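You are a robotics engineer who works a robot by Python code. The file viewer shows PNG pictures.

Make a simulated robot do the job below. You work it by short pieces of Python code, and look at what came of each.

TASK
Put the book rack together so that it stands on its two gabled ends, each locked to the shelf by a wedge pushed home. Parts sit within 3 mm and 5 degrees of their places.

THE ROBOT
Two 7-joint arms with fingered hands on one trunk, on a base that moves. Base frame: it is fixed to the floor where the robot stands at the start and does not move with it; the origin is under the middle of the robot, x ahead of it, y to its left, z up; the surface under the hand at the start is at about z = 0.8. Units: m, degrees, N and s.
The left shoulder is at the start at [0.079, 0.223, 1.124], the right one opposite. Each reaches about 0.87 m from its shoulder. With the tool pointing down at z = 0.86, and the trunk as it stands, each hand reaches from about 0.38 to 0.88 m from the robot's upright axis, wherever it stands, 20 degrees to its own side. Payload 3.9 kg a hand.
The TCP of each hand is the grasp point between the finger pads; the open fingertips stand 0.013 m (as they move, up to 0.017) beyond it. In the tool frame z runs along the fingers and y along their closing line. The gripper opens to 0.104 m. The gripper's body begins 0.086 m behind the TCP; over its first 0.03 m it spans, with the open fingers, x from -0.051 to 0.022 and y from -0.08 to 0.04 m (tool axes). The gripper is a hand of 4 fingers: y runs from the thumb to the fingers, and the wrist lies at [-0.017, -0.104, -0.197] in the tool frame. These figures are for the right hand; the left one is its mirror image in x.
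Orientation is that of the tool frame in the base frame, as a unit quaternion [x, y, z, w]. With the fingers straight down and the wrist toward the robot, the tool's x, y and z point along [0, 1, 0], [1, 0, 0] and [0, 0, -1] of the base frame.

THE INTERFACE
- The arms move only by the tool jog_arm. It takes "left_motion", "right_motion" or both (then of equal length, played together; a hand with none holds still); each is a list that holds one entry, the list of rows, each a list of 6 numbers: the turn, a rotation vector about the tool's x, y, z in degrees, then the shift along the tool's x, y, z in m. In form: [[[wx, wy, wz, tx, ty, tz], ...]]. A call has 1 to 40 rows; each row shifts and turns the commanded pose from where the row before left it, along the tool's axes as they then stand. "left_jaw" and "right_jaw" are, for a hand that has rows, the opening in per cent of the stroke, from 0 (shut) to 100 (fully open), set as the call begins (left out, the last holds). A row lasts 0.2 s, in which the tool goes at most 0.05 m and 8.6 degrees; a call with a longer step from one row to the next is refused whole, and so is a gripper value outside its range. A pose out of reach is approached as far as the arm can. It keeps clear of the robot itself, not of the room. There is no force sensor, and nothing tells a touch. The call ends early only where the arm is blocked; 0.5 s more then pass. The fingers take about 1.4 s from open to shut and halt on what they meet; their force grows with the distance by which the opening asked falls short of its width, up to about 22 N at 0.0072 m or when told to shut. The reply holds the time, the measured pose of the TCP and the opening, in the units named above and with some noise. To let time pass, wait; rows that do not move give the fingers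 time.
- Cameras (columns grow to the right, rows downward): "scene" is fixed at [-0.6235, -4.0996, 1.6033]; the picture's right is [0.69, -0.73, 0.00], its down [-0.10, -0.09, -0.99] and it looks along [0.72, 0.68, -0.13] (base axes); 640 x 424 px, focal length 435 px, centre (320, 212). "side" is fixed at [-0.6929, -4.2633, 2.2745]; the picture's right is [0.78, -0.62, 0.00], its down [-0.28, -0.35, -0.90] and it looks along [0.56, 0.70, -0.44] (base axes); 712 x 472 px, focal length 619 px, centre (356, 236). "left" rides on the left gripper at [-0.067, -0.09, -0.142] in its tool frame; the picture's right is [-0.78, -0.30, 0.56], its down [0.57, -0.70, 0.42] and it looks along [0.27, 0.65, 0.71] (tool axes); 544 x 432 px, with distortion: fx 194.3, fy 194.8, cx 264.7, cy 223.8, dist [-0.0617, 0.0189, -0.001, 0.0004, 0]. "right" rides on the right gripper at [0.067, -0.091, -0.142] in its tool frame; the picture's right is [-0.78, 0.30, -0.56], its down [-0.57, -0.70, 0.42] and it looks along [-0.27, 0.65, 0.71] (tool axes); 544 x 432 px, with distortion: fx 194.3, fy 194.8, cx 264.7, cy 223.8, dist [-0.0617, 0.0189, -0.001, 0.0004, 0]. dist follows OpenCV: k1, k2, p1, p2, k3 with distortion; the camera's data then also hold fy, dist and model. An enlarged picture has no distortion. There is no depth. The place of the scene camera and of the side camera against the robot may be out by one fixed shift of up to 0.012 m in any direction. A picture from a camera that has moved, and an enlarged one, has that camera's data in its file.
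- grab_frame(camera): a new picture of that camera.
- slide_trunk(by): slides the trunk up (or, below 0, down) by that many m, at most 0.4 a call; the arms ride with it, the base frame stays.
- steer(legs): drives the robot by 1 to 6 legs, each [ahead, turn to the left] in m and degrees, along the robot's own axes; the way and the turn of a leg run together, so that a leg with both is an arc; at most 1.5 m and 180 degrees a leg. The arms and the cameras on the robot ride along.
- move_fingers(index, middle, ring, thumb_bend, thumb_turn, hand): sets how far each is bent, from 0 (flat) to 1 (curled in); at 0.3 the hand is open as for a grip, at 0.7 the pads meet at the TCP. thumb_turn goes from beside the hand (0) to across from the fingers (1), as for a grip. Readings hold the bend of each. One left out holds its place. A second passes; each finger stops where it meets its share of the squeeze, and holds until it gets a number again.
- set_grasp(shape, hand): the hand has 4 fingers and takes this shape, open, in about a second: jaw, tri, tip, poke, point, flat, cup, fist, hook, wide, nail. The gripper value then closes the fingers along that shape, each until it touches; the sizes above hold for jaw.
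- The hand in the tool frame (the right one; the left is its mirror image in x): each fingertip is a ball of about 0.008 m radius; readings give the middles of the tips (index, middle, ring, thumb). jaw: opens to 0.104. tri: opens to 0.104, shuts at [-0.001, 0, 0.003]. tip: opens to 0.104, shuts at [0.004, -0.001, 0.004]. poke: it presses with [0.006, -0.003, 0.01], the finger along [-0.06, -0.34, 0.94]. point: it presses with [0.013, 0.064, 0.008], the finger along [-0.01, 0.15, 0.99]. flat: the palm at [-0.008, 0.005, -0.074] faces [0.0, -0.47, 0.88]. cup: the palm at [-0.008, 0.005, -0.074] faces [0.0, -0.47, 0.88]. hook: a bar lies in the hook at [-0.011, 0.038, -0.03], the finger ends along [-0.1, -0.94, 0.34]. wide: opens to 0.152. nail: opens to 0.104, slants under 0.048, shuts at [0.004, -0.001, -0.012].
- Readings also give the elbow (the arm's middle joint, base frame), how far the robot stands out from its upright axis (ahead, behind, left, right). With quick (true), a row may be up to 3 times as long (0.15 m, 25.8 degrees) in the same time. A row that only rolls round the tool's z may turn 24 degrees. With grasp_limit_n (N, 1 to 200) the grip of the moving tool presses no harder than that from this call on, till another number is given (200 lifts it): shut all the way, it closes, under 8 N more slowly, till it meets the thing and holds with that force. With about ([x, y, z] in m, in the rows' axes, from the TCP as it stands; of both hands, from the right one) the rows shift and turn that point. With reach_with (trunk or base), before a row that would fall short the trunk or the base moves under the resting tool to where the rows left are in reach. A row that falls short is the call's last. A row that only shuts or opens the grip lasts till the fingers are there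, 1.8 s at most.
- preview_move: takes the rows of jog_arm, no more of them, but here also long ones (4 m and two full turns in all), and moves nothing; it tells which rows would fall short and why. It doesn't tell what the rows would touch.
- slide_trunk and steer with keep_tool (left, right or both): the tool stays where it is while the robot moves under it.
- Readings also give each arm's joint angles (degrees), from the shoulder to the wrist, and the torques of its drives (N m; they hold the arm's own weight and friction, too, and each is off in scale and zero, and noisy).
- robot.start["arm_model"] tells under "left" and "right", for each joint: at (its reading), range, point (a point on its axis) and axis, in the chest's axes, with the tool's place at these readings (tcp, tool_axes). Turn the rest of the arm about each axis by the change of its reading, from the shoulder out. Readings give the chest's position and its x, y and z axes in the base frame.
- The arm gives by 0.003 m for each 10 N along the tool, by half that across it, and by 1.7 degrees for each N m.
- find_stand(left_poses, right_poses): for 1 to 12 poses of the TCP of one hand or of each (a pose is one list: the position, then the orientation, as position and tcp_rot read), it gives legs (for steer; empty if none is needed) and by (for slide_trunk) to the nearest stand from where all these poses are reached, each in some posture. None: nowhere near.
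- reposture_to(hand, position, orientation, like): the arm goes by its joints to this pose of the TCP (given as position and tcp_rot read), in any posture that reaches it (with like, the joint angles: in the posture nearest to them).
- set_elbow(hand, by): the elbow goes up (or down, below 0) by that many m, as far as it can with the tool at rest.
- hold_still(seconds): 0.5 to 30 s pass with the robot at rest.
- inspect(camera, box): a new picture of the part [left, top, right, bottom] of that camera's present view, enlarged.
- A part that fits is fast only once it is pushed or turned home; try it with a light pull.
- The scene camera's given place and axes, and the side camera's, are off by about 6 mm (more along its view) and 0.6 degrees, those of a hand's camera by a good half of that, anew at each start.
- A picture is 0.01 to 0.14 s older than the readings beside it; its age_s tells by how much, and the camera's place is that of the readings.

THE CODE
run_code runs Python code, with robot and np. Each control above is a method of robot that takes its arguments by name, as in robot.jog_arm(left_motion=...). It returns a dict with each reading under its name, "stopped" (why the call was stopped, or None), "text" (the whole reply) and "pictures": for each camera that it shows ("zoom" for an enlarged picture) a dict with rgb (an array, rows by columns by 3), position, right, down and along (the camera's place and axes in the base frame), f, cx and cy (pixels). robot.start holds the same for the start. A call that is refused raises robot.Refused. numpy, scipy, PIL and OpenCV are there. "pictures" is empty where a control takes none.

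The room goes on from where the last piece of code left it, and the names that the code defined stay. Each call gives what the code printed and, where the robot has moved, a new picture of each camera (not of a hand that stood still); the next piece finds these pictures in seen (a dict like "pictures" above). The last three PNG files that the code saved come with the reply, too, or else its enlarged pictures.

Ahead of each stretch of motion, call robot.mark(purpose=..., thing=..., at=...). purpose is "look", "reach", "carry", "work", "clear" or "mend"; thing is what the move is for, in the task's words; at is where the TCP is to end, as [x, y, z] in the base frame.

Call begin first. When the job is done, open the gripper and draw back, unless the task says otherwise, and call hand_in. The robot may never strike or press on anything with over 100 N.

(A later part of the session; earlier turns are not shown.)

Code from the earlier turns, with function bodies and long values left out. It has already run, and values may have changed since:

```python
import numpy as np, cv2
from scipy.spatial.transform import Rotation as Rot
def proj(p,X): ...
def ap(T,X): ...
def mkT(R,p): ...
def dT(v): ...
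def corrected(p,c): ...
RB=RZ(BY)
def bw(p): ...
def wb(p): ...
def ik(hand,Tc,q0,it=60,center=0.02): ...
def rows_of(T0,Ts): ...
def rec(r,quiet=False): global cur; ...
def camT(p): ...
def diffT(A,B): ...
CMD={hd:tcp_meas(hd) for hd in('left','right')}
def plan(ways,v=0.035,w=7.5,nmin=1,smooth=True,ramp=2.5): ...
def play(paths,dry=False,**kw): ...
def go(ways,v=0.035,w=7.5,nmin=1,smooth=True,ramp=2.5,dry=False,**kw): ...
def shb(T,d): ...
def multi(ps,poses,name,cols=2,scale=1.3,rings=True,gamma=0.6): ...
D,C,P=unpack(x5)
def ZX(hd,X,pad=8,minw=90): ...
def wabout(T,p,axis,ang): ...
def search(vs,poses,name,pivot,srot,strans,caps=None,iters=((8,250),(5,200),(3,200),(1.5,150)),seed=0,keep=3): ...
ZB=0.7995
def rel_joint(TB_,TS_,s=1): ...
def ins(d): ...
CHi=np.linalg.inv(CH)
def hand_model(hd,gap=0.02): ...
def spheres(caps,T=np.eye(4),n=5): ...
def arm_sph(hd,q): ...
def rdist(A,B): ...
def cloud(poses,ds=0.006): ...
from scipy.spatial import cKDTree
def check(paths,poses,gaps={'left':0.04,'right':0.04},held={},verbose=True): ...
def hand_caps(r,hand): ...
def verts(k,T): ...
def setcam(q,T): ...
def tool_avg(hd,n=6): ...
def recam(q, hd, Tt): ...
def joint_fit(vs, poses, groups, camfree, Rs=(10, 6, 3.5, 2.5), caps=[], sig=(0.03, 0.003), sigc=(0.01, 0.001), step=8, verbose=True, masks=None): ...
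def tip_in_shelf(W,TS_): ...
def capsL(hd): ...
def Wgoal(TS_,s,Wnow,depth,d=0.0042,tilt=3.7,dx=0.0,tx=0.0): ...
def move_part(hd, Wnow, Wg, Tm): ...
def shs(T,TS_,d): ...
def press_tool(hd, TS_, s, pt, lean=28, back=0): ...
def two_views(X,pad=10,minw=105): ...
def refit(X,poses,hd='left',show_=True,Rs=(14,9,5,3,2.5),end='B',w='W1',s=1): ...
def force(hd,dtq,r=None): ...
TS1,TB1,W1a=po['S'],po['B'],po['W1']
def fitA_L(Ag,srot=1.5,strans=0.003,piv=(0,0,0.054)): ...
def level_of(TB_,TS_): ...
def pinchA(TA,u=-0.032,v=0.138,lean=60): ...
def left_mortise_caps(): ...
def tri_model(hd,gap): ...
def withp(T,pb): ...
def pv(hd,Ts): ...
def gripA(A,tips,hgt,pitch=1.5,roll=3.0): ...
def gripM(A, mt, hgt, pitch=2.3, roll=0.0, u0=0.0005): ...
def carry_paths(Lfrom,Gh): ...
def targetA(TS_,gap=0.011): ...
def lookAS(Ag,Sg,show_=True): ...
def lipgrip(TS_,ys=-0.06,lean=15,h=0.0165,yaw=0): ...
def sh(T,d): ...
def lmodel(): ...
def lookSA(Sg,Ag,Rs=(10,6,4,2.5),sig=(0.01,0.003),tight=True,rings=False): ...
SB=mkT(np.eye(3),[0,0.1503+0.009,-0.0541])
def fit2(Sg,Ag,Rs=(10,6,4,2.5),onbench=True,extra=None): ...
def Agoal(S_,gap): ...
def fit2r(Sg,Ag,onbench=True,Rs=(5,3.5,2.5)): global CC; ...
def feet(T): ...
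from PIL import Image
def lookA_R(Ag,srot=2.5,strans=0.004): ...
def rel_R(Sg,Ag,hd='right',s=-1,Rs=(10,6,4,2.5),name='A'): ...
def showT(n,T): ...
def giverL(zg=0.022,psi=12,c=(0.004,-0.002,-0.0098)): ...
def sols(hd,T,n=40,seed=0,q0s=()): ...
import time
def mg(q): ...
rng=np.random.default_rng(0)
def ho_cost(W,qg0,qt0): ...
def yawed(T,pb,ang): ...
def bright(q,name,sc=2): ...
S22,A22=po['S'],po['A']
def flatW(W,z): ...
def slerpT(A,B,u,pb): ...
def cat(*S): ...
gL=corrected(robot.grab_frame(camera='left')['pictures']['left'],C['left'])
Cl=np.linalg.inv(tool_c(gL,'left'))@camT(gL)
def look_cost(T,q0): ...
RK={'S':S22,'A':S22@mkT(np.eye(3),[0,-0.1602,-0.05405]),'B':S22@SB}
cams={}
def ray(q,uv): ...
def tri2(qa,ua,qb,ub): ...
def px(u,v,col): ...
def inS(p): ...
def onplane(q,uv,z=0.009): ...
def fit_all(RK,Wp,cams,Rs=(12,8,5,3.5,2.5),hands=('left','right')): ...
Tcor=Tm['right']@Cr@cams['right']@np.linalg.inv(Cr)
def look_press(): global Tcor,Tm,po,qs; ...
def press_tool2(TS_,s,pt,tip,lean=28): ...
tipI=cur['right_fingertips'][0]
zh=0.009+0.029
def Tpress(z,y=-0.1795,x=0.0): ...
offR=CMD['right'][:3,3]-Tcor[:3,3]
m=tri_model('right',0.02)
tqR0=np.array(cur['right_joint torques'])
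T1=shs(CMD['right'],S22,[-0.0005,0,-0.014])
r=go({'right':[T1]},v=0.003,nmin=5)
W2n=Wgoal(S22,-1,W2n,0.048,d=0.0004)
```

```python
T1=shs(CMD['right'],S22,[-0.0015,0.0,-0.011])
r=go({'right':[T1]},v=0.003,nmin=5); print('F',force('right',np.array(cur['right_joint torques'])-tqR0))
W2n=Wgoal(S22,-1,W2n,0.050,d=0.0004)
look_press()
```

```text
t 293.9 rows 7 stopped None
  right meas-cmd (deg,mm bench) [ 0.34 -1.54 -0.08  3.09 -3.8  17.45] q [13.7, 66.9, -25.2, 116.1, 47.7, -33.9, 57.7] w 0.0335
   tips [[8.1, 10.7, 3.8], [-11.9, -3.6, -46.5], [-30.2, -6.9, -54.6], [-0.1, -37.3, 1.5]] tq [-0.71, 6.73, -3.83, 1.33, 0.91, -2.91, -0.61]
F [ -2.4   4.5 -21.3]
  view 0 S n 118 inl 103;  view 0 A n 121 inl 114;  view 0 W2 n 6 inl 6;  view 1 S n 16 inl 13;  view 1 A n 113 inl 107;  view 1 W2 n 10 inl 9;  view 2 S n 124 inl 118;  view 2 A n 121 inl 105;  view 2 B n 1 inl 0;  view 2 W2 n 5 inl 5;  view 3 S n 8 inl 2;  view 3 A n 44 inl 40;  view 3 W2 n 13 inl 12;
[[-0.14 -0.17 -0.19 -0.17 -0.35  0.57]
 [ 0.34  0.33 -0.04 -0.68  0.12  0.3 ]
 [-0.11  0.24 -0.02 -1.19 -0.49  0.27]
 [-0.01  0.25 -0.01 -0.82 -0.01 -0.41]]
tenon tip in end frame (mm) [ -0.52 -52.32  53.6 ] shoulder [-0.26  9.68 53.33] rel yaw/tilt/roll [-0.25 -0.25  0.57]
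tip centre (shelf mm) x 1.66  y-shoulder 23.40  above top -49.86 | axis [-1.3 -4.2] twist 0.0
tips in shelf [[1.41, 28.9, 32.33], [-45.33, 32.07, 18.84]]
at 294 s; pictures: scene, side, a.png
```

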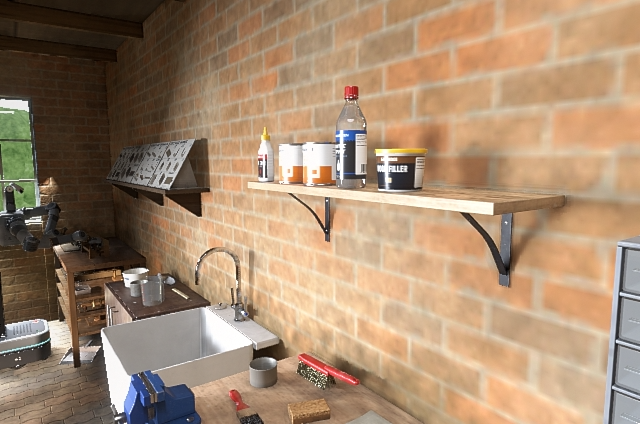

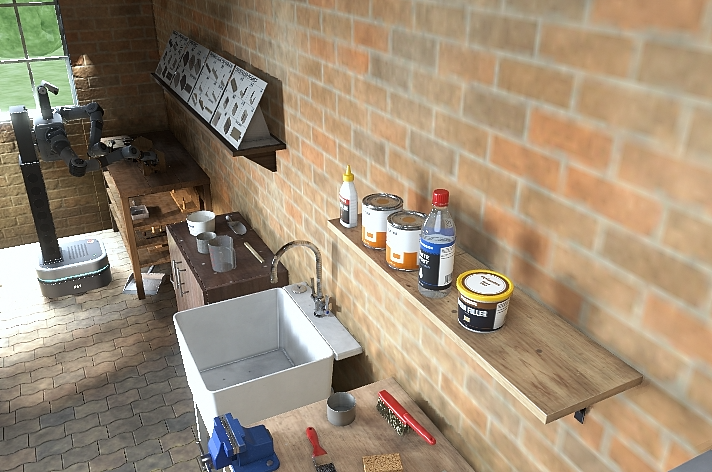

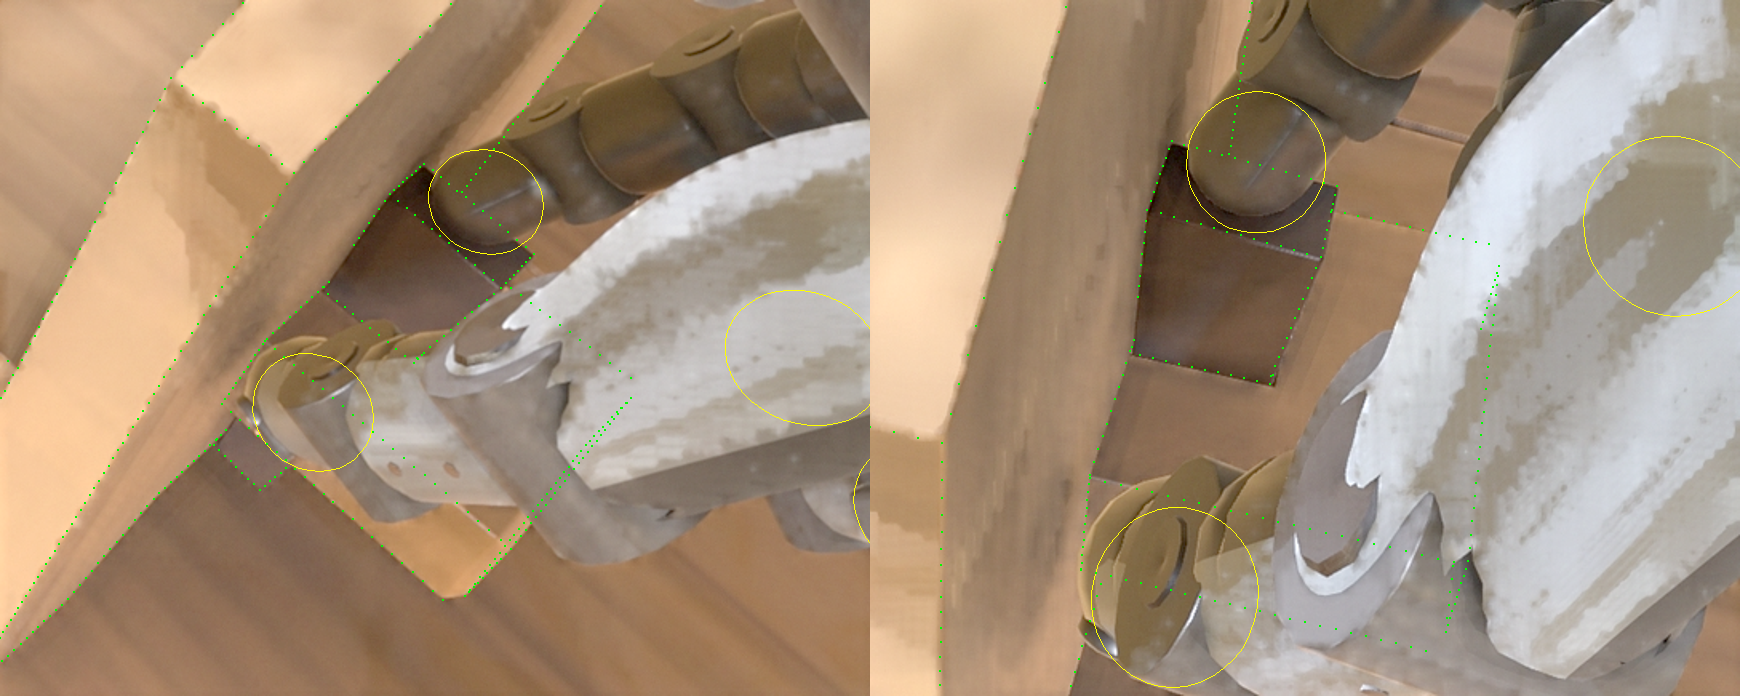

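```python
Ta=shs(CMD['right'],S22,[0.001,0,0.026]); Tb_=shs(Ta,S22,[-0.005,-0.035,0.035])
robot.mark(purpose='clear',thing='second wedge',at=Tb_[:3,3].tolist())
r=go({'right':[Ta,Tb_]},v=0.014,w=3,nmin=5)
po,Tm,qs=fit_all(RK,W2n,cams,Rs=(10,7,5,3.5,2.5))
multi([qs[1],qs[3]],None,'b.png',cols=2,scale=1.6,rings=False)
```

```text
t 295.8 rows 8 stopped None
  right meas-cmd (deg,mm bench) [-0.26  0.04  0.03  1.01 -3.56  0.48] q [14.0, 77.4, -20.3, 117.8, 62.8, -34.2, 53.3] w 0.0318
   tips [[7.9, 8.8, 3.8], [-11.9, -3.6, -46.5], [-30.2, -6.9, -54.6], [-0.1, -37.3, 1.5]] tq [11.23, 10.63, 9.8, 1.86, -0.87, 0.8, 0.07]
  view 0 S n 153 inl 125;  view 0 A n 149 inl 131;  view 0 W2 n 24 inl 22;  view 1 S n 71 inl 62;  view 1 A n 127 inl 118;  view 1 W2 n 46 inl 40;  view 2 S n 138 inl 116;  view 2 A n 133 inl 129;  view 2 W2 n 19 inl 17;  view 3 S n 71 inl 71;  view 3 A n 63 inl 60;  view 3 W2 n 49 inl 42;
[[-0.15 -0.26 -0.15  0.24 -0.44  0.11]
 [ 0.4  -0.18 -0.47  0.38  0.38 -0.01]
 [-0.02  0.32 -0.11 -1.25  0.4   1.05]
 [ 0.15  0.25 -0.09 -0.98  0.64 -0.39]]
tenon tip in end frame (mm) [ -0.13 -52.28  53.63] shoulder [-0.19  9.72 53.67] rel yaw/tilt/roll [0.05 0.03 0.74]
tip centre (shelf mm) x 1.06  y-shoulder 23.90  above top -48.86 | axis [-1.7 -3.8] twist -0.1
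at 296 s; pictures: scene, right, side, a.png, b.png
```

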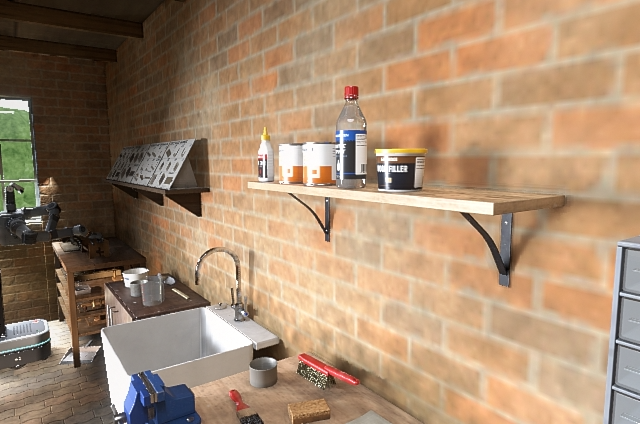

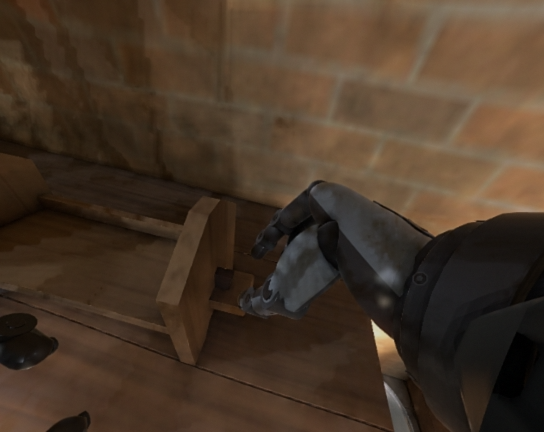

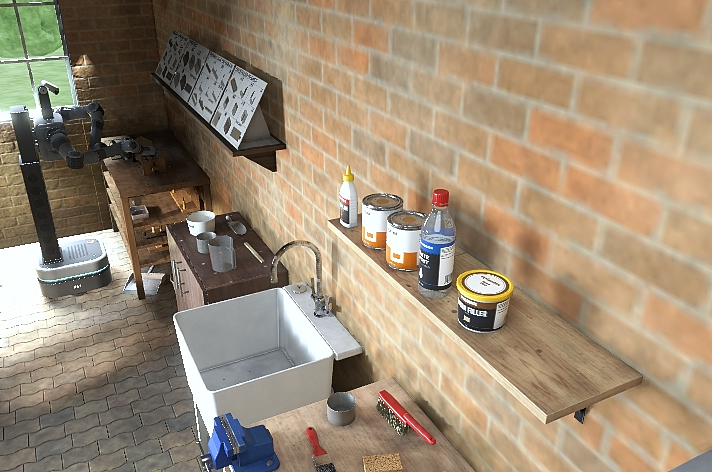

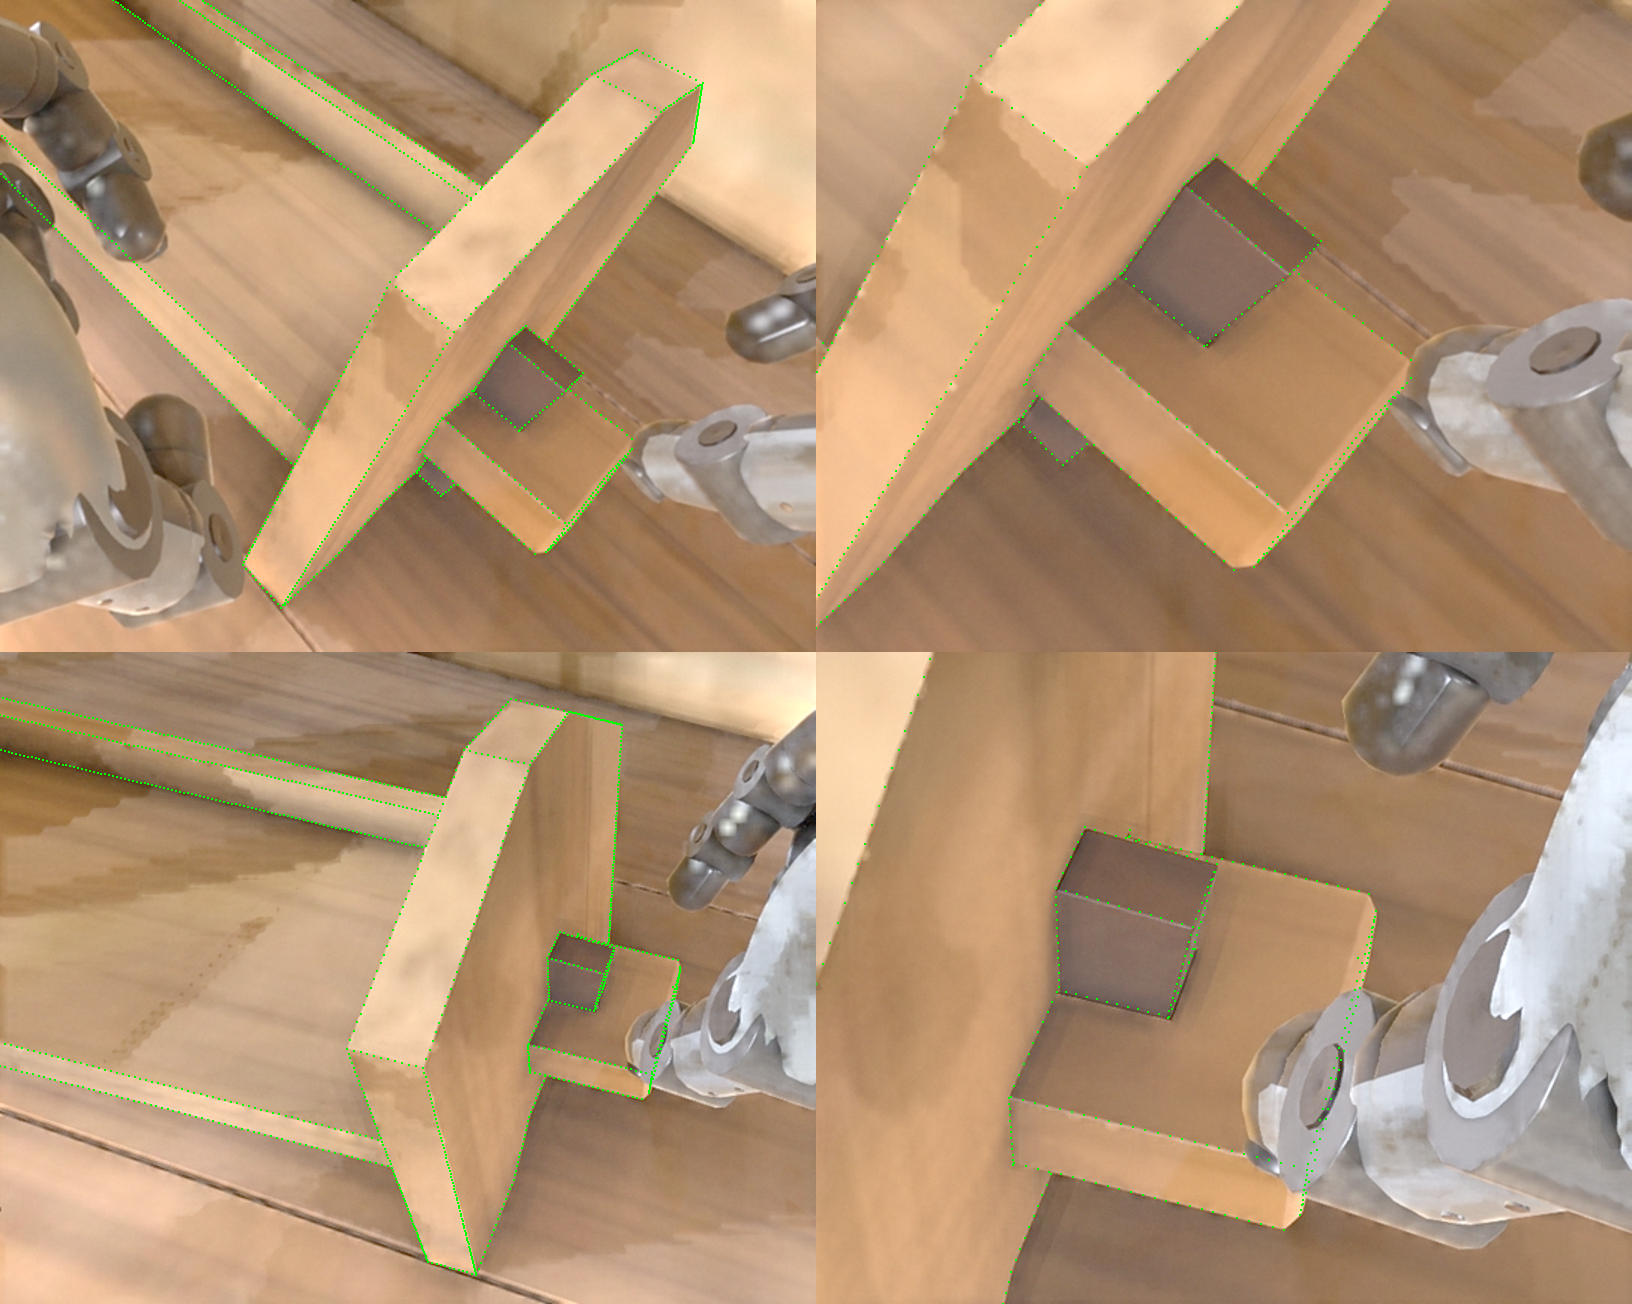

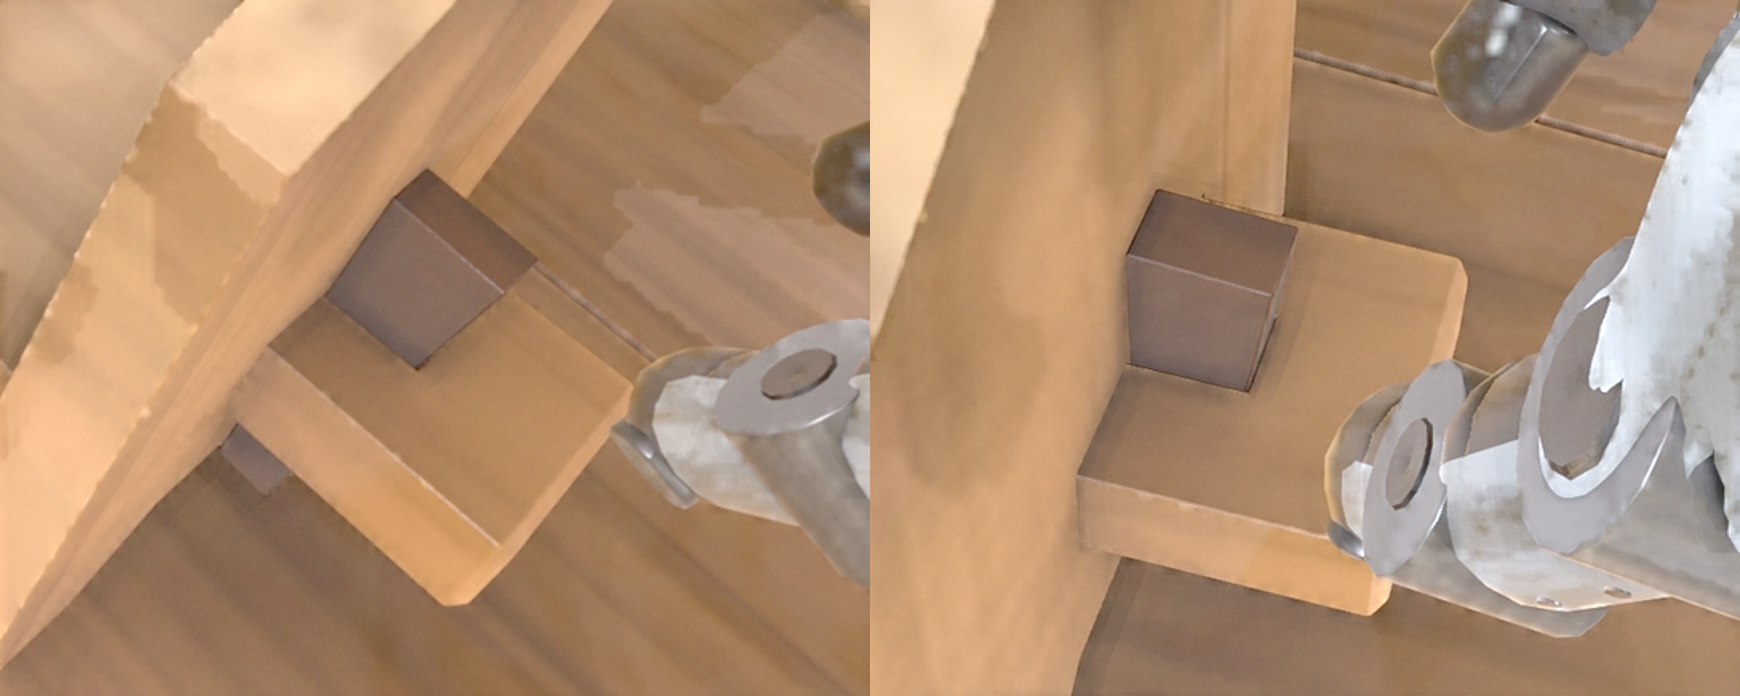

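```python
RK['A']=po['A']; W2n=po['W2']
def zoom_at(hd,pts,w=46):
    g=corrected(robot.grab_frame(camera=hd)['pictures'][hd],C[hd]); g=setcam(g,camT(g)@cams[hd]); c=proj(g,pts).mean(0)
    return robot.inspect(camera=hd,box=[int(c[0]-w/2),int(c[1]-w*0.4),int(c[0]+w/2),int(c[1]+w*0.4)])['pictures']['zoom']
def stack(ps,name,sc=1.6):
    ims=[]
    for q in ps:
        im=q['rgb'].astype(float); im=(np.clip(im/np.percentile(im,99.5),0,1)**0.8*255).astype(np.uint8)
        ims.append(np.array(Image.fromarray(im).resize((870,696),Image.LANCZOS)))
    Image.fromarray(np.concatenate(ims,1)).save(name)
pw=ap(S22,[[0,-0.177,0.015]])
stack([zoom_at('right',pw,40),zoom_at('left',pw,40)],'a.png')
stack([zoom_at('right',ap(S22,[[-0.065,-0.150,0.0]]),50),zoom_at('left',ap(S22,[[-0.065,-0.15,0.0]]),50)],'b.png')
```

```text
at 296 s; pictures: a.png, b.png
```

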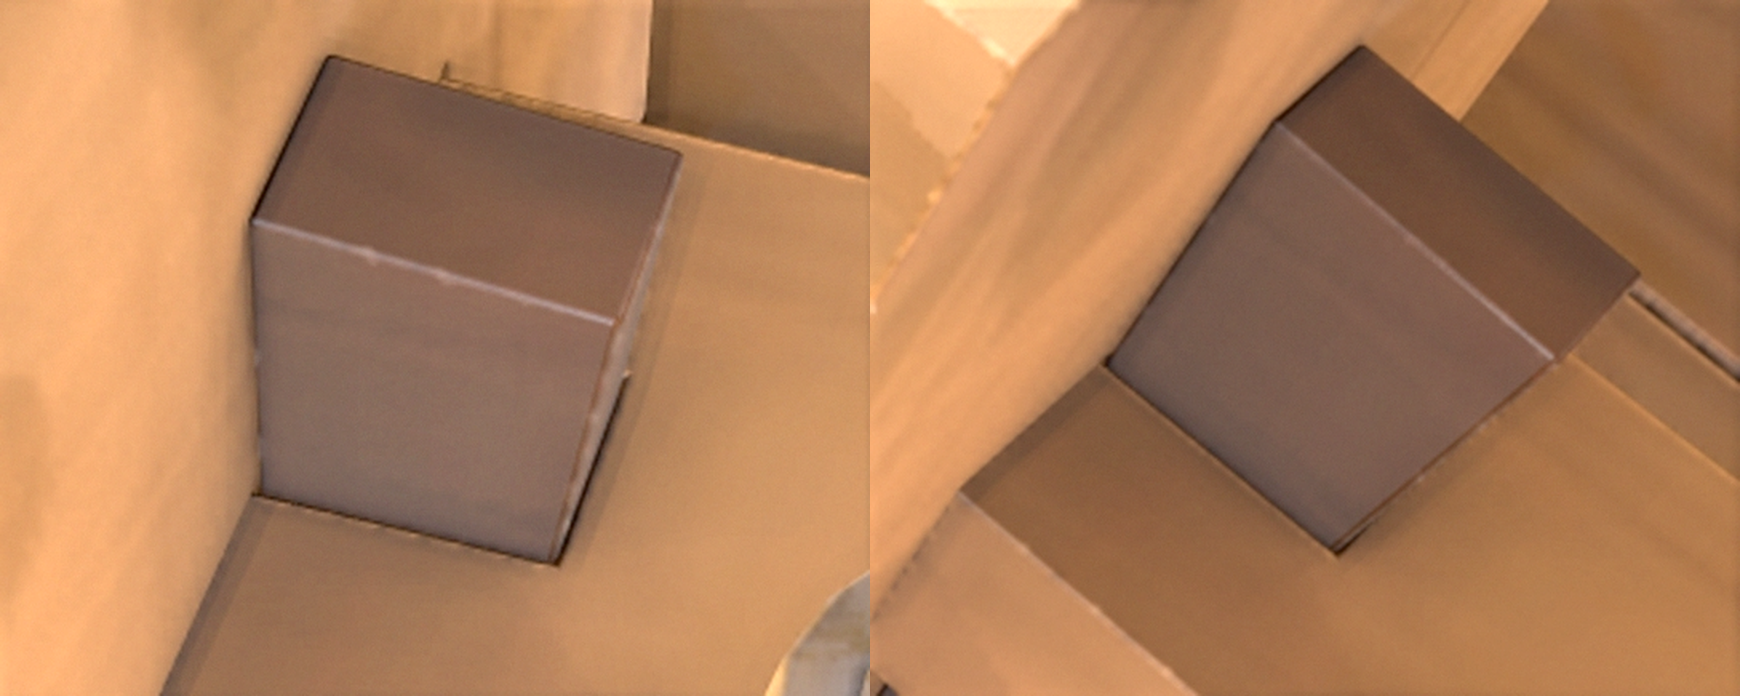

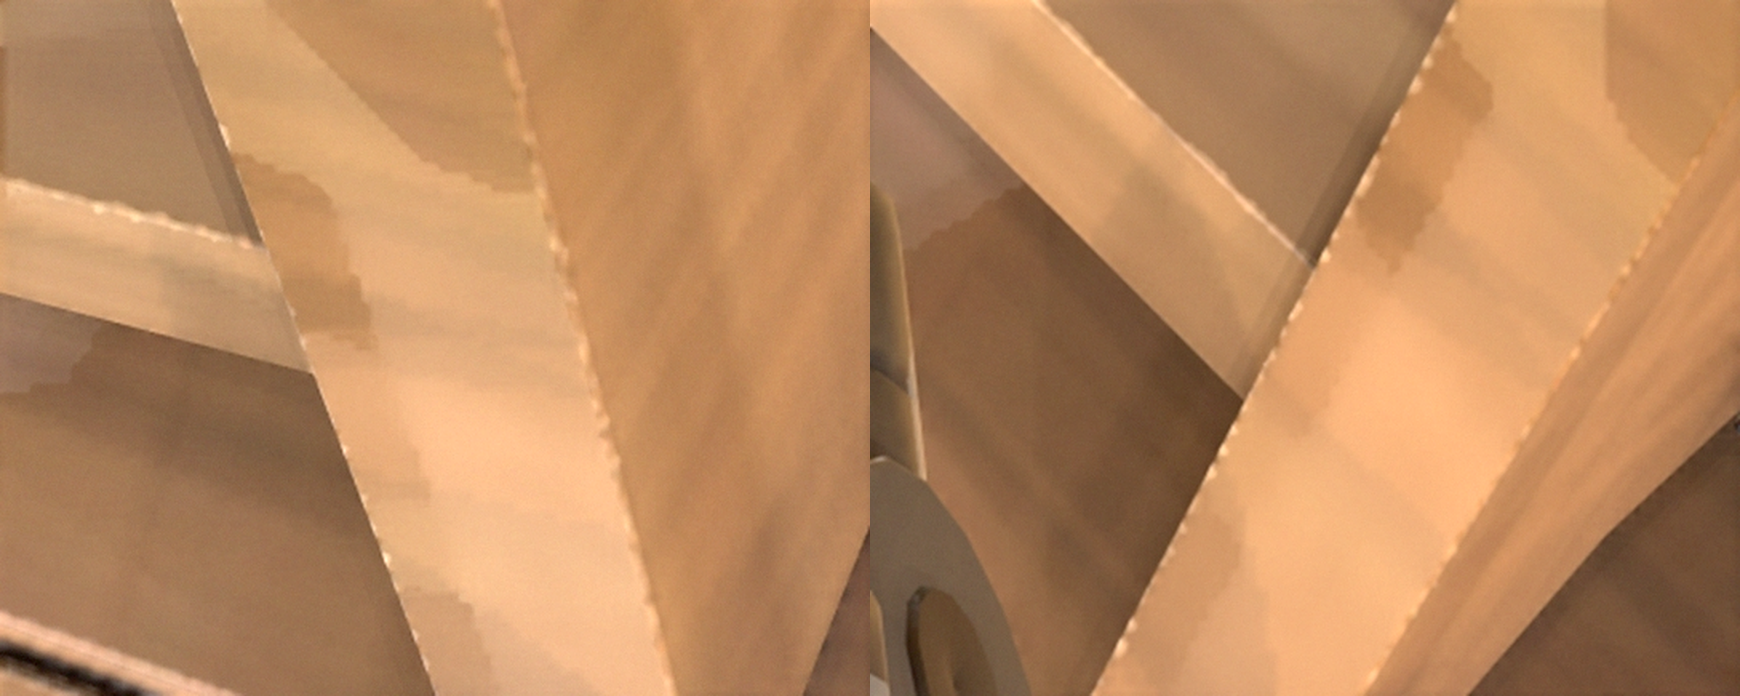

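```python
RACK={'S':S22,'A':RK['A'],'B':S22@SB,'W2':W2n}; W1e=Wgoal(S22,1,W1a,0.0495,d=0.0004); RACK['W1']=W1e; tree=cKDTree(cloud(RACK))
tgt=ap(S22,[[0,0.177,0.009],[0,0.177,0.04],[0,0.212,0.0]]); HLn=hand_model('left',0.1); qLn=np.array(cur['left_joint angles'])
def end_cost(T,q0):
    q_,e,_=ik('left',CHi@T,list(q0),it=16)
    if e>1.5e-3: return 1e4,q_,None
    Tc=T@Cl; uv=proj(setcam(gL,Tc),tgt); pc=ap(np.linalg.inv(S22),[Tc[:3,3]])[0]; d=pc-np.array([0,0.177,0.009]); dist=np.linalg.norm(d)
    H=spheres(HLn,T); a=arm_sph('left',q_); ck=min((tree.query(X[0])[0]-X[1]).min() for X in(H,a)); low=min((X[0][:,2]-X[1]).min() for X in(H,a))-ZB
    el=np.degrees(np.arcsin(d[2]/dist)); az=np.degrees(np.arctan2(d[1],-d[0]))
    c=rdist(T,CMD['left'])+150*np.linalg.norm(T[:3,3]-CMD['left'][:3,3])+300*dist-4*min(mg(q_),25)+4000*(max(0,0.11-ck)+max(0,0.11-low))
    c+=np.sum(np.maximum(0,320-uv[:,0])+np.maximum(0,uv[:,0]-450)+np.maximum(0,80-uv[:,1])+np.maximum(0,uv[:,1]-360))+6*max(0,14-az)+3*max(0,el-42)
    return c,q_,dict(ck=ck,low=low,dist=dist,el=el,az=az,u=uv[0,0],v=uv[0,1])
res=[]
for k in range(3):
    T=withp(wabout(CMD['left'],CMD['left'][:3,3],RB[:,1],-15*k),[0.58,0.32,0.98]); q_=qLn
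    for u in np.linspace(0,1,8): q_,_,_=ik('left',CHi@slerpT(CMD['left'],T,u,wb(CMD['left'][:3,3]*(1-u)+T[:3,3]*u)),list(q_),it=12)
    c,q_,inf=end_cost(T,q_); t0=time.time()
    while time.time()-t0<12:
        Tn_=T@dT(np.r_[rng.normal(0,0.07,3),rng.normal(0,0.01,3)]); cn,qn,infn=end_cost(Tn_,q_)
        if cn<c: T,c,q_,inf=Tn_,cn,qn,infn
    res.append((c,T)); showT('c %.0f turn %.0f'%(c,rdist(T,CMD['left'])),T); print('    ',np.round(q_),{k_:round(float(v),3) for k_,v in (inf or {}).items()})
```

```text
c 10000 turn 0 p [580. 320. 980.] x [-0.61  0.27 -0.74] y [0.33 0.94 0.08] z [ 0.72 -0.2  -0.66]
     [  65.  123. -100.  143.   -1.  -71. -171.] {}
c 183 turn 20 p [590.2 295.8 934.8] x [-0.3   0.36 -0.88] y [0.4  0.89 0.23] z [ 0.87 -0.28 -0.41]
     [  45.   98.  -97.  143.  -35.  -82. -168.] {'ck': 0.11, 'low': 0.109, 'dist': 0.316, 'el': 31.489, 'az': 19.948, 'u': 379.134, 'v': 350.058}
c 103 turn 36 p [679.9 320.1 944.3] x [-0.23  0.41 -0.88] y [0.78 0.61 0.08] z [ 0.58 -0.67 -0.46]
     [  32.  106.  -66.  116.  -57.  -21. -138.] {'ck': 0.119, 'low': 0.111, 'dist': 0.313, 'el': 38.783, 'az': 50.154, 'u': 358.838, 'v': 348.828}
at 296 s; pictures: none, as the robot has not moved
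```

```python
TLe=shb(res[2][1],[-0.01,0.0,0.02]); Lnow=CMD['left']; Rnow=CMD['right']
Lw=[slerpT(Lnow,TLe,0.1,[0.585,-0.11,1.0]),slerpT(Lnow,TLe,0.4,[0.62,0.03,1.06]),slerpT(Lnow,TLe,0.75,[0.655,0.20,1.05]),TLe]
TRe=shb(Rnow,[-0.06,-0.08,0.08])
pl=plan({'left':Lw},v=0.04)['left']; pr=plan({'right':[TRe]},v=0.02)['right']; n=len(pl); pth={'left':pl,'right':pr+[pr[-1]]*(n-len(pr))}
check(pth,RACK,gaps={'left':0.1,'right':0.1})
print(robot.preview_move(**{hd+'_motion':[rows_of(CMD[hd],pth[hd])] for hd in pth})['text'][:500])
```

```text
L hand, arm, low [held, low] | R hand, arm, low [held, low] | between (mm)
[[ 68 221 101  33 174 111  49]
 [ 74 233 122  41 186 118  56]
 [ 88 254 154  54 205 131  78]
 [107 272 180  70 224 143 112]
 [128 288 200  83 243 155 138]
 [115 297 216  97 263 167 171]
 [ 93 286 225 112 282 179 207]
 [ 73 261 227 121 294 186 246]
 [ 62 235 225 125 298 189 286]
 [ 64 222 223 125 298 189 328]
 [ 83 225 220 125 298 189 327]
 [ 92 241 216 125 298 189 328]
 [ 92 245 203 125 298 189 328]
 [ 99 248 181 125 298 189 328]
 [114 257 154 125 298 189 329]
 [126 265 136 125 298 189 329]
 [131 268 131 125 298 189 329]]
end q {'left': array([ 111.,  110., -146.,  118.,  -62.,  -20., -135.]), 'right': array([-21.,  89.,  24., 122.,  94., -37.,  35.])}
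left hand would fall short: row 9, 10, 11, 12, 13, 14, 15, 16, 17 (row 9: joint 4, 7 at its end (1 is at the shoulder); short by 0.036 m and 3.0 degrees; another posture of the arm reaches the last pose; with reach_with the robot looks for a place from which the rows are in reach)
left fingertips at the last pose, as now bent (base frame): [[0.736, 0.199, 0.979], [0.695, 0.224, 0.976], [0.685, 0.236, 0.962], [0.692, 0.183, 0.968]]
right fingertips at the last pose, as now bent (base frame): [[0.
at 296 s; pictures: scene, side
```

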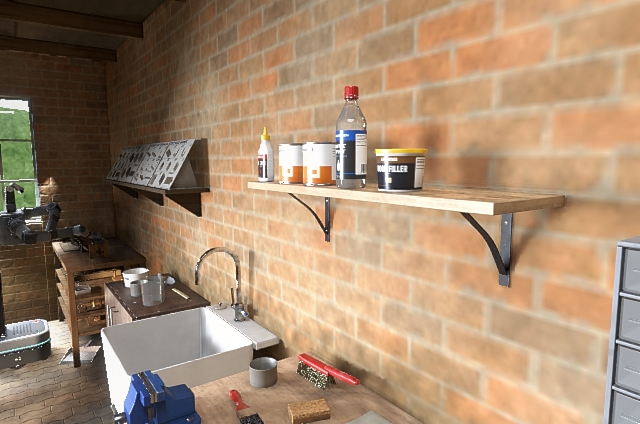

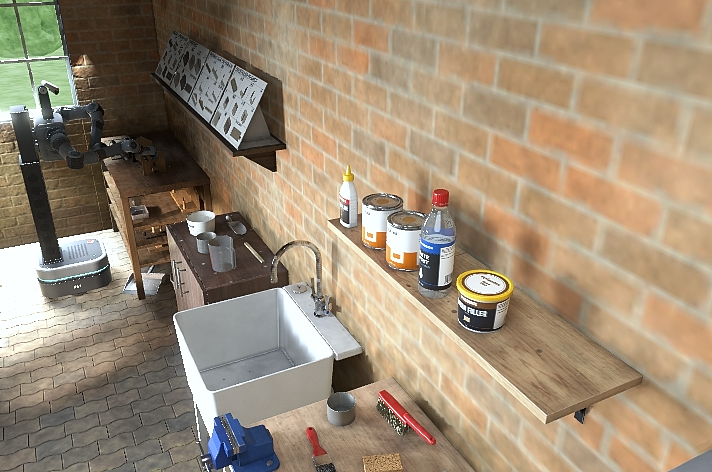

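```python
def lpath(T):
    pe=wb(T[:3,3]); return [slerpT(Lnow,T,0.2,[0.60,-0.12,1.0]),slerpT(Lnow,T,0.5,[0.5*(0.66+pe[0]),0.02,1.08]),slerpT(Lnow,T,0.8,[pe[0],0.02+0.6*(pe[1]-0.02),max(1.07,pe[2])]),T]
def view_cost(T):
    Tc=T@Cl; g_=setcam(gL,Tc)
    if ((tgt-Tc[:3,3])@g_['along']).min()<0.05: return 1e3,None
    uv=proj(g_,tgt); pc=ap(np.linalg.inv(S22),[Tc[:3,3]])[0]; d=pc-np.array([0,0.177,0.009]); dist=np.linalg.norm(d)
    el=np.degrees(np.arcsin(d[2]/dist)); out_=np.degrees(np.arcsin(d[1]/dist))
    c=np.sum(np.maximum(0,325-uv[:,0])+np.maximum(0,uv[:,0]-470)+np.maximum(0,60-uv[:,1])+np.maximum(0,uv[:,1]-380))+8*max(0,10-out_)+3*max(0,el-55)+300*dist
    return c,dict(dist=dist,el=el,out=out_,u=uv[0,0],v=uv[0,1])
cands=[]; Rs=Rot.random(60000,random_state=5).as_matrix(); tr=np.degrees(Rot.from_matrix(Lnow[:3,:3].T@Rs).magnitude())
for i in np.where(tr<150)[0][:25000]:
    T=mkT(Rs[i],bw([rng.uniform(0.6,0.8),rng.uniform(0.1,0.38),rng.uniform(0.97,1.14)])); c,inf=view_cost(T)
    if c<135: cands.append((c+tr[i],T,inf,tr[i]))
cands.sort(key=lambda a:a[0]); print(len(cands)); ok=[]; t0=time.time()
for c,T,inf,tr_ in cands:
    if time.time()-t0>100 or len(ok)>=8: break
    H=spheres(HLn,T)
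    if (tree.query(H[0])[0]-H[1]).min()<0.10: continue
    q_=qLn.copy(); mm=99; pp=plan({'left':lpath(T)},v=0.05,w=12)['left']
    for T_ in pp:
        q_,e,_=ik('left',CHi@T_,list(q_),it=10); mm=min(mm,mg(q_))
        if e>3e-3 or mm<9: break
    else:
        pp=plan({'left':lpath(T)},v=0.04)['left']; t_=pv('left',pp)
        if 'every row' in t_: ok.append((c,T)); showT('c %.0f turn %.0f mm %.0f'%(c,tr_,mm),T); print('    ',np.round(q_),{k_:round(float(v),2) for k_,v in inf.items()})
```

```text
1846
c 220 turn 101 mm 10 p [ 759.1  298.8 1029.6] x [ 0.59  0.29 -0.75] y [ 0.8  -0.36  0.48] z [-0.13 -0.88 -0.45]
     [  91.   67. -118.   48. -143.  -78.  -57.] {'dist': 0.37, 'el': 39.55, 'out': 50.15, 'u': 325.37, 'v': 350.29}
c 230 turn 109 mm 11 p [ 601.6  225.7 1074.4] x [-0.41 -0.81  0.41] y [-0.7  -0.01 -0.72] z [ 0.59 -0.58 -0.56]
     [  94.  102.  -73.  125.  134.  -73. -161.] {'dist': 0.4, 'el': 54.9, 'out': 31.98, 'u': 348.56, 'v': 238.69}
c 237 turn 120 mm 13 p [ 638.1  218.4 1079.1] x [-0.28 -0.75  0.6 ] y [-0.93  0.04 -0.37] z [ 0.26 -0.66 -0.7 ]
     [  86.   79.  -63.   93.  143. -100. -159.] {'dist': 0.37, 'el': 56.98, 'out': 33.01, 'u': 384.74, 'v': 257.13}
c 243 turn 138 mm 13 p [ 666.6  195.4 1086.2] x [-0.12 -0.62  0.78] y [-0.84 -0.36 -0.41] z [ 0.54 -0.7  -0.47]
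     [  71.   85.  -50.  101.  147.  -77. -154.] {'dist': 0.35, 'el': 52.2, 'out': 37.53, 'u': 385.53, 'v': 197.64}
c 246 turn 122 mm 13 p [ 629.3  235.  1093. ] x [-0.17 -0.84  0.52] y [-0.84 -0.16 -0.53] z [ 0.52 -0.53 -0.67]
     [  92.   92.  -68.  109.  140.  -85. -150.] {'dist': 0.41, 'el': 55.5, 'out': 33.4, 'u': 350.18, 'v': 248.21}
at 296 s; pictures: scene, side
```

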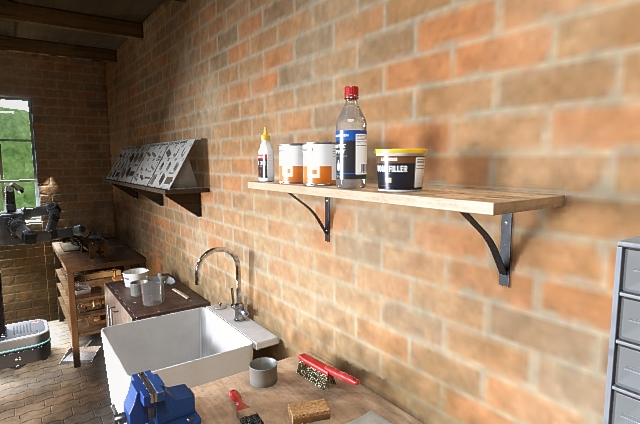

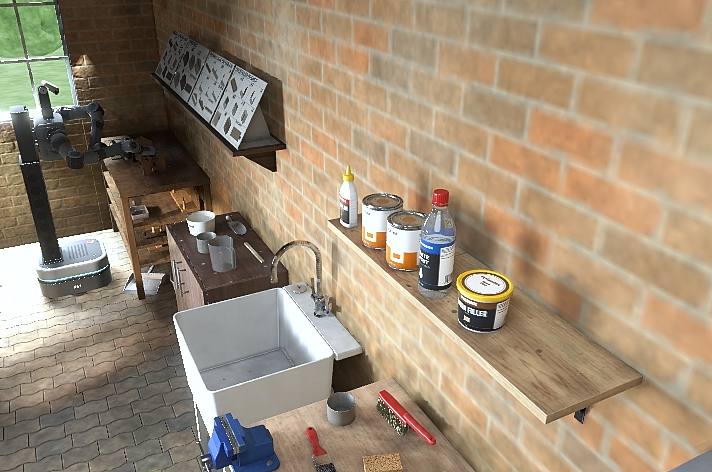

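```python
TLe=ok[1][1]
pl=plan({'left':lpath(TLe)},v=0.04)['left']; pr=plan({'right':[TRe]},v=0.02)['right']; n=len(pl); pth={'left':pl,'right':pr+[pr[-1]]*(n-len(pr))}
check(pth,RACK,gaps={'left':0.1,'right':0.1})
mn=min((tree.query(H[0])[0]-H[1]).min() for T in pl for H in[spheres(HLn,T)]); print(mn)
if mn>0.04:
    robot.mark(purpose='clear',thing='book rack',at=TLe[:3,3].tolist())
    r=play(pth,left_jaw=100)
```

```text
L hand, arm, low [held, low] | R hand, arm, low [held, low] | between (mm)
[[ 67 218  98  33 174 111  44]
 [ 65 223 111  41 186 118  39]
 [ 70 235 131  54 205 131  52]
 [ 83 248 148  70 224 143  85]
 [101 265 166  83 243 155 106]
 [123 285 185  97 263 167 142]
 [138 294 202 112 282 179 188]
 [122 299 215 121 294 186 238]
 [106 300 220 125 298 189 284]
 [ 96 300 219 125 298 189 317]
 [ 93 300 218 125 298 189 330]
 [ 95 300 218 125 298 189 331]
 [ 99 299 219 125 298 189 331]
 [105 300 218 125 298 189 332]
 [113 305 217 125 298 189 332]
 [125 314 218 125 298 189 332]
 [133 321 218 125 298 189 332]
 [136 323 219 125 298 189 332]]
end q {'left': array([  74.,  101.,  -51.,  125.,  133.,  -76., -159.]), 'right': array([-21.,  89.,  24., 122.,  94., -37.,  35.])}
0.06513923156245785
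t 299.9 rows 18 stopped None
  left meas-cmd (deg,mm bench) [ 0.11 -0.26  0.23  2.42 -1.69 -0.07] q [87.2, 101.5, -65.2, 125.4, 133.1, -73.4, -159.6] w 0.0952
   tips [[-11.7, 56.5, 3.6], [10.3, -2.6, -46.4], [29.8, -6.7, -53.4], [0.2, -60.6, 0.8]] tq [10.63, 4.3, 6.1, -2.22, -0.56, 0.45, 0.03]
  right meas-cmd (deg,mm bench) [-0.23  0.07  0.01  0.97 -1.27  1.22] q [-20.1, 88.5, 23.8, 121.3, 93.9, -37.6, 34.6] w 0.0318
   tips [[7.9, 8.8, 3.8], [-11.9, -3.6, -46.5], [-30.2, -6.9, -54.6], [-0.1, -37.3, 1.5]] tq [7.35, 11.2, 9.54, -0.45, -0.68, 0.86, 0.0]
at 300 s; pictures: scene, right, left, side
```

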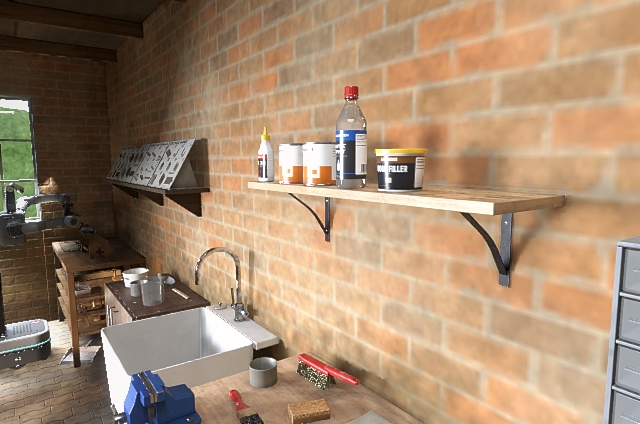

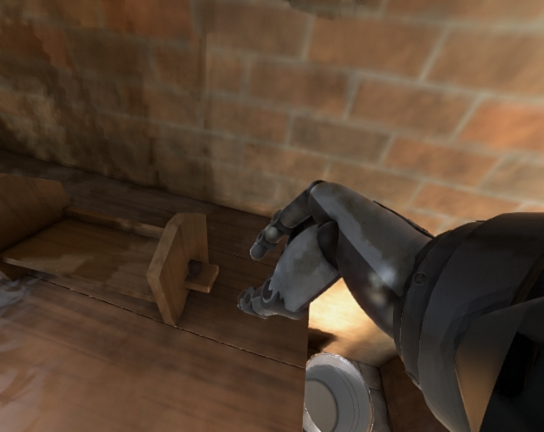

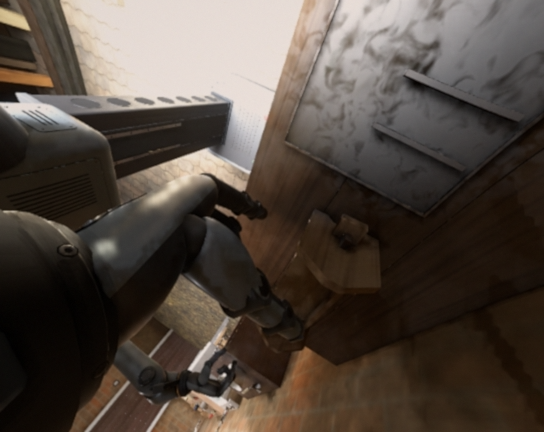

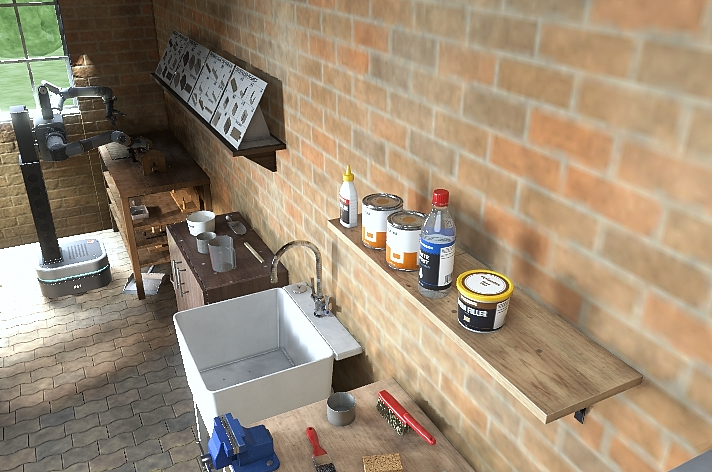

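```python
TLm=tool_avg('left'); cp=hand_caps(cur,'left')+hand_caps(cur,'right')
PB={'S':S22,'B':S22@SB,'W1':W1e}
raw=[recam(ZX('left',X,pad=8,minw=90),'left',TLm) for X in(np.r_[verts('B',PB['B']),ap(S22,[[x,y,0.009] for x in(-0.065,0.065) for y in(0.212,0.0)])],np.r_[verts('W1',W1e),ap(S22,[[x,0.212,0.009] for x in(-0.025,0.025)])])]
Bf=search(raw,PB,'B',np.array([0,0,0.08]),0.5,0.003,caps=cp); cL=np.linalg.inv(camT(raw[0]))@PB['B']@np.linalg.inv(Bf)@camT(raw[0])
vs=[(setcam(q_,camT(q_)@cL),list(PB),'left') for q_ in raw]
pb,qs=joint_fit(vs,PB,[['B'],['W1']],['left'],Rs=(7,5,3.5,2.5),caps=cp,sig=(0.01,0.0015),sigc=(0.008,0.003))
rel_joint(pb['B'],pb['S'],1); tip_in_shelf(pb['W1'],pb['S'])
multi(qs,pb,'a.png',cols=2,scale=1.6,rings=False)
g=corrected(robot.grab_frame(camera='left')['pictures']['left'],C['left']); c=proj(g,ap(S22,[[0,0.18,0.012]]))[0]
z1=robot.inspect(camera='left',box=[int(c[0]-22),int(c[1]-18),int(c[0]+22),int(c[1]+18)])['pictures']['zoom']
z2=ZX('right',np.r_[verts('A',RK['A']),verts('B',PB['B']),verts('S',S22)],pad=10)
stack([z1,z2],'b.png')
```

```text
search B [133.0, 132.7, 132.5] of 222 [-0.1  0.1 -0.  -0.6 -1.6 -0.2]
  view 0 S n 117 inl 94;  view 0 B n 174 inl 151;  view 0 W1 n 20 inl 17;  view 1 S n 79 inl 66;  view 1 B n 80 inl 61;  view 1 W1 n 34 inl 28;
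[[-0.28 -0.21 -0.08  0.29  0.08  0.36]
 [-0.61 -0.33 -0.49 -0.49  0.45  1.46]
 [-0.14 -0.14  0.03  1.31 -1.12 -0.87]]
tenon tip in end frame (mm) [-0.17 52.36 53.99] shoulder [-0.08 -9.64 53.69] rel yaw/tilt/roll [0.08 0.28 0.21]
tip centre (shelf mm) x 0.45  y-shoulder 24.02  above top -48.08 | axis [0.6 4. ] twist -0.5
at 306 s; pictures: a.png, b.png
```

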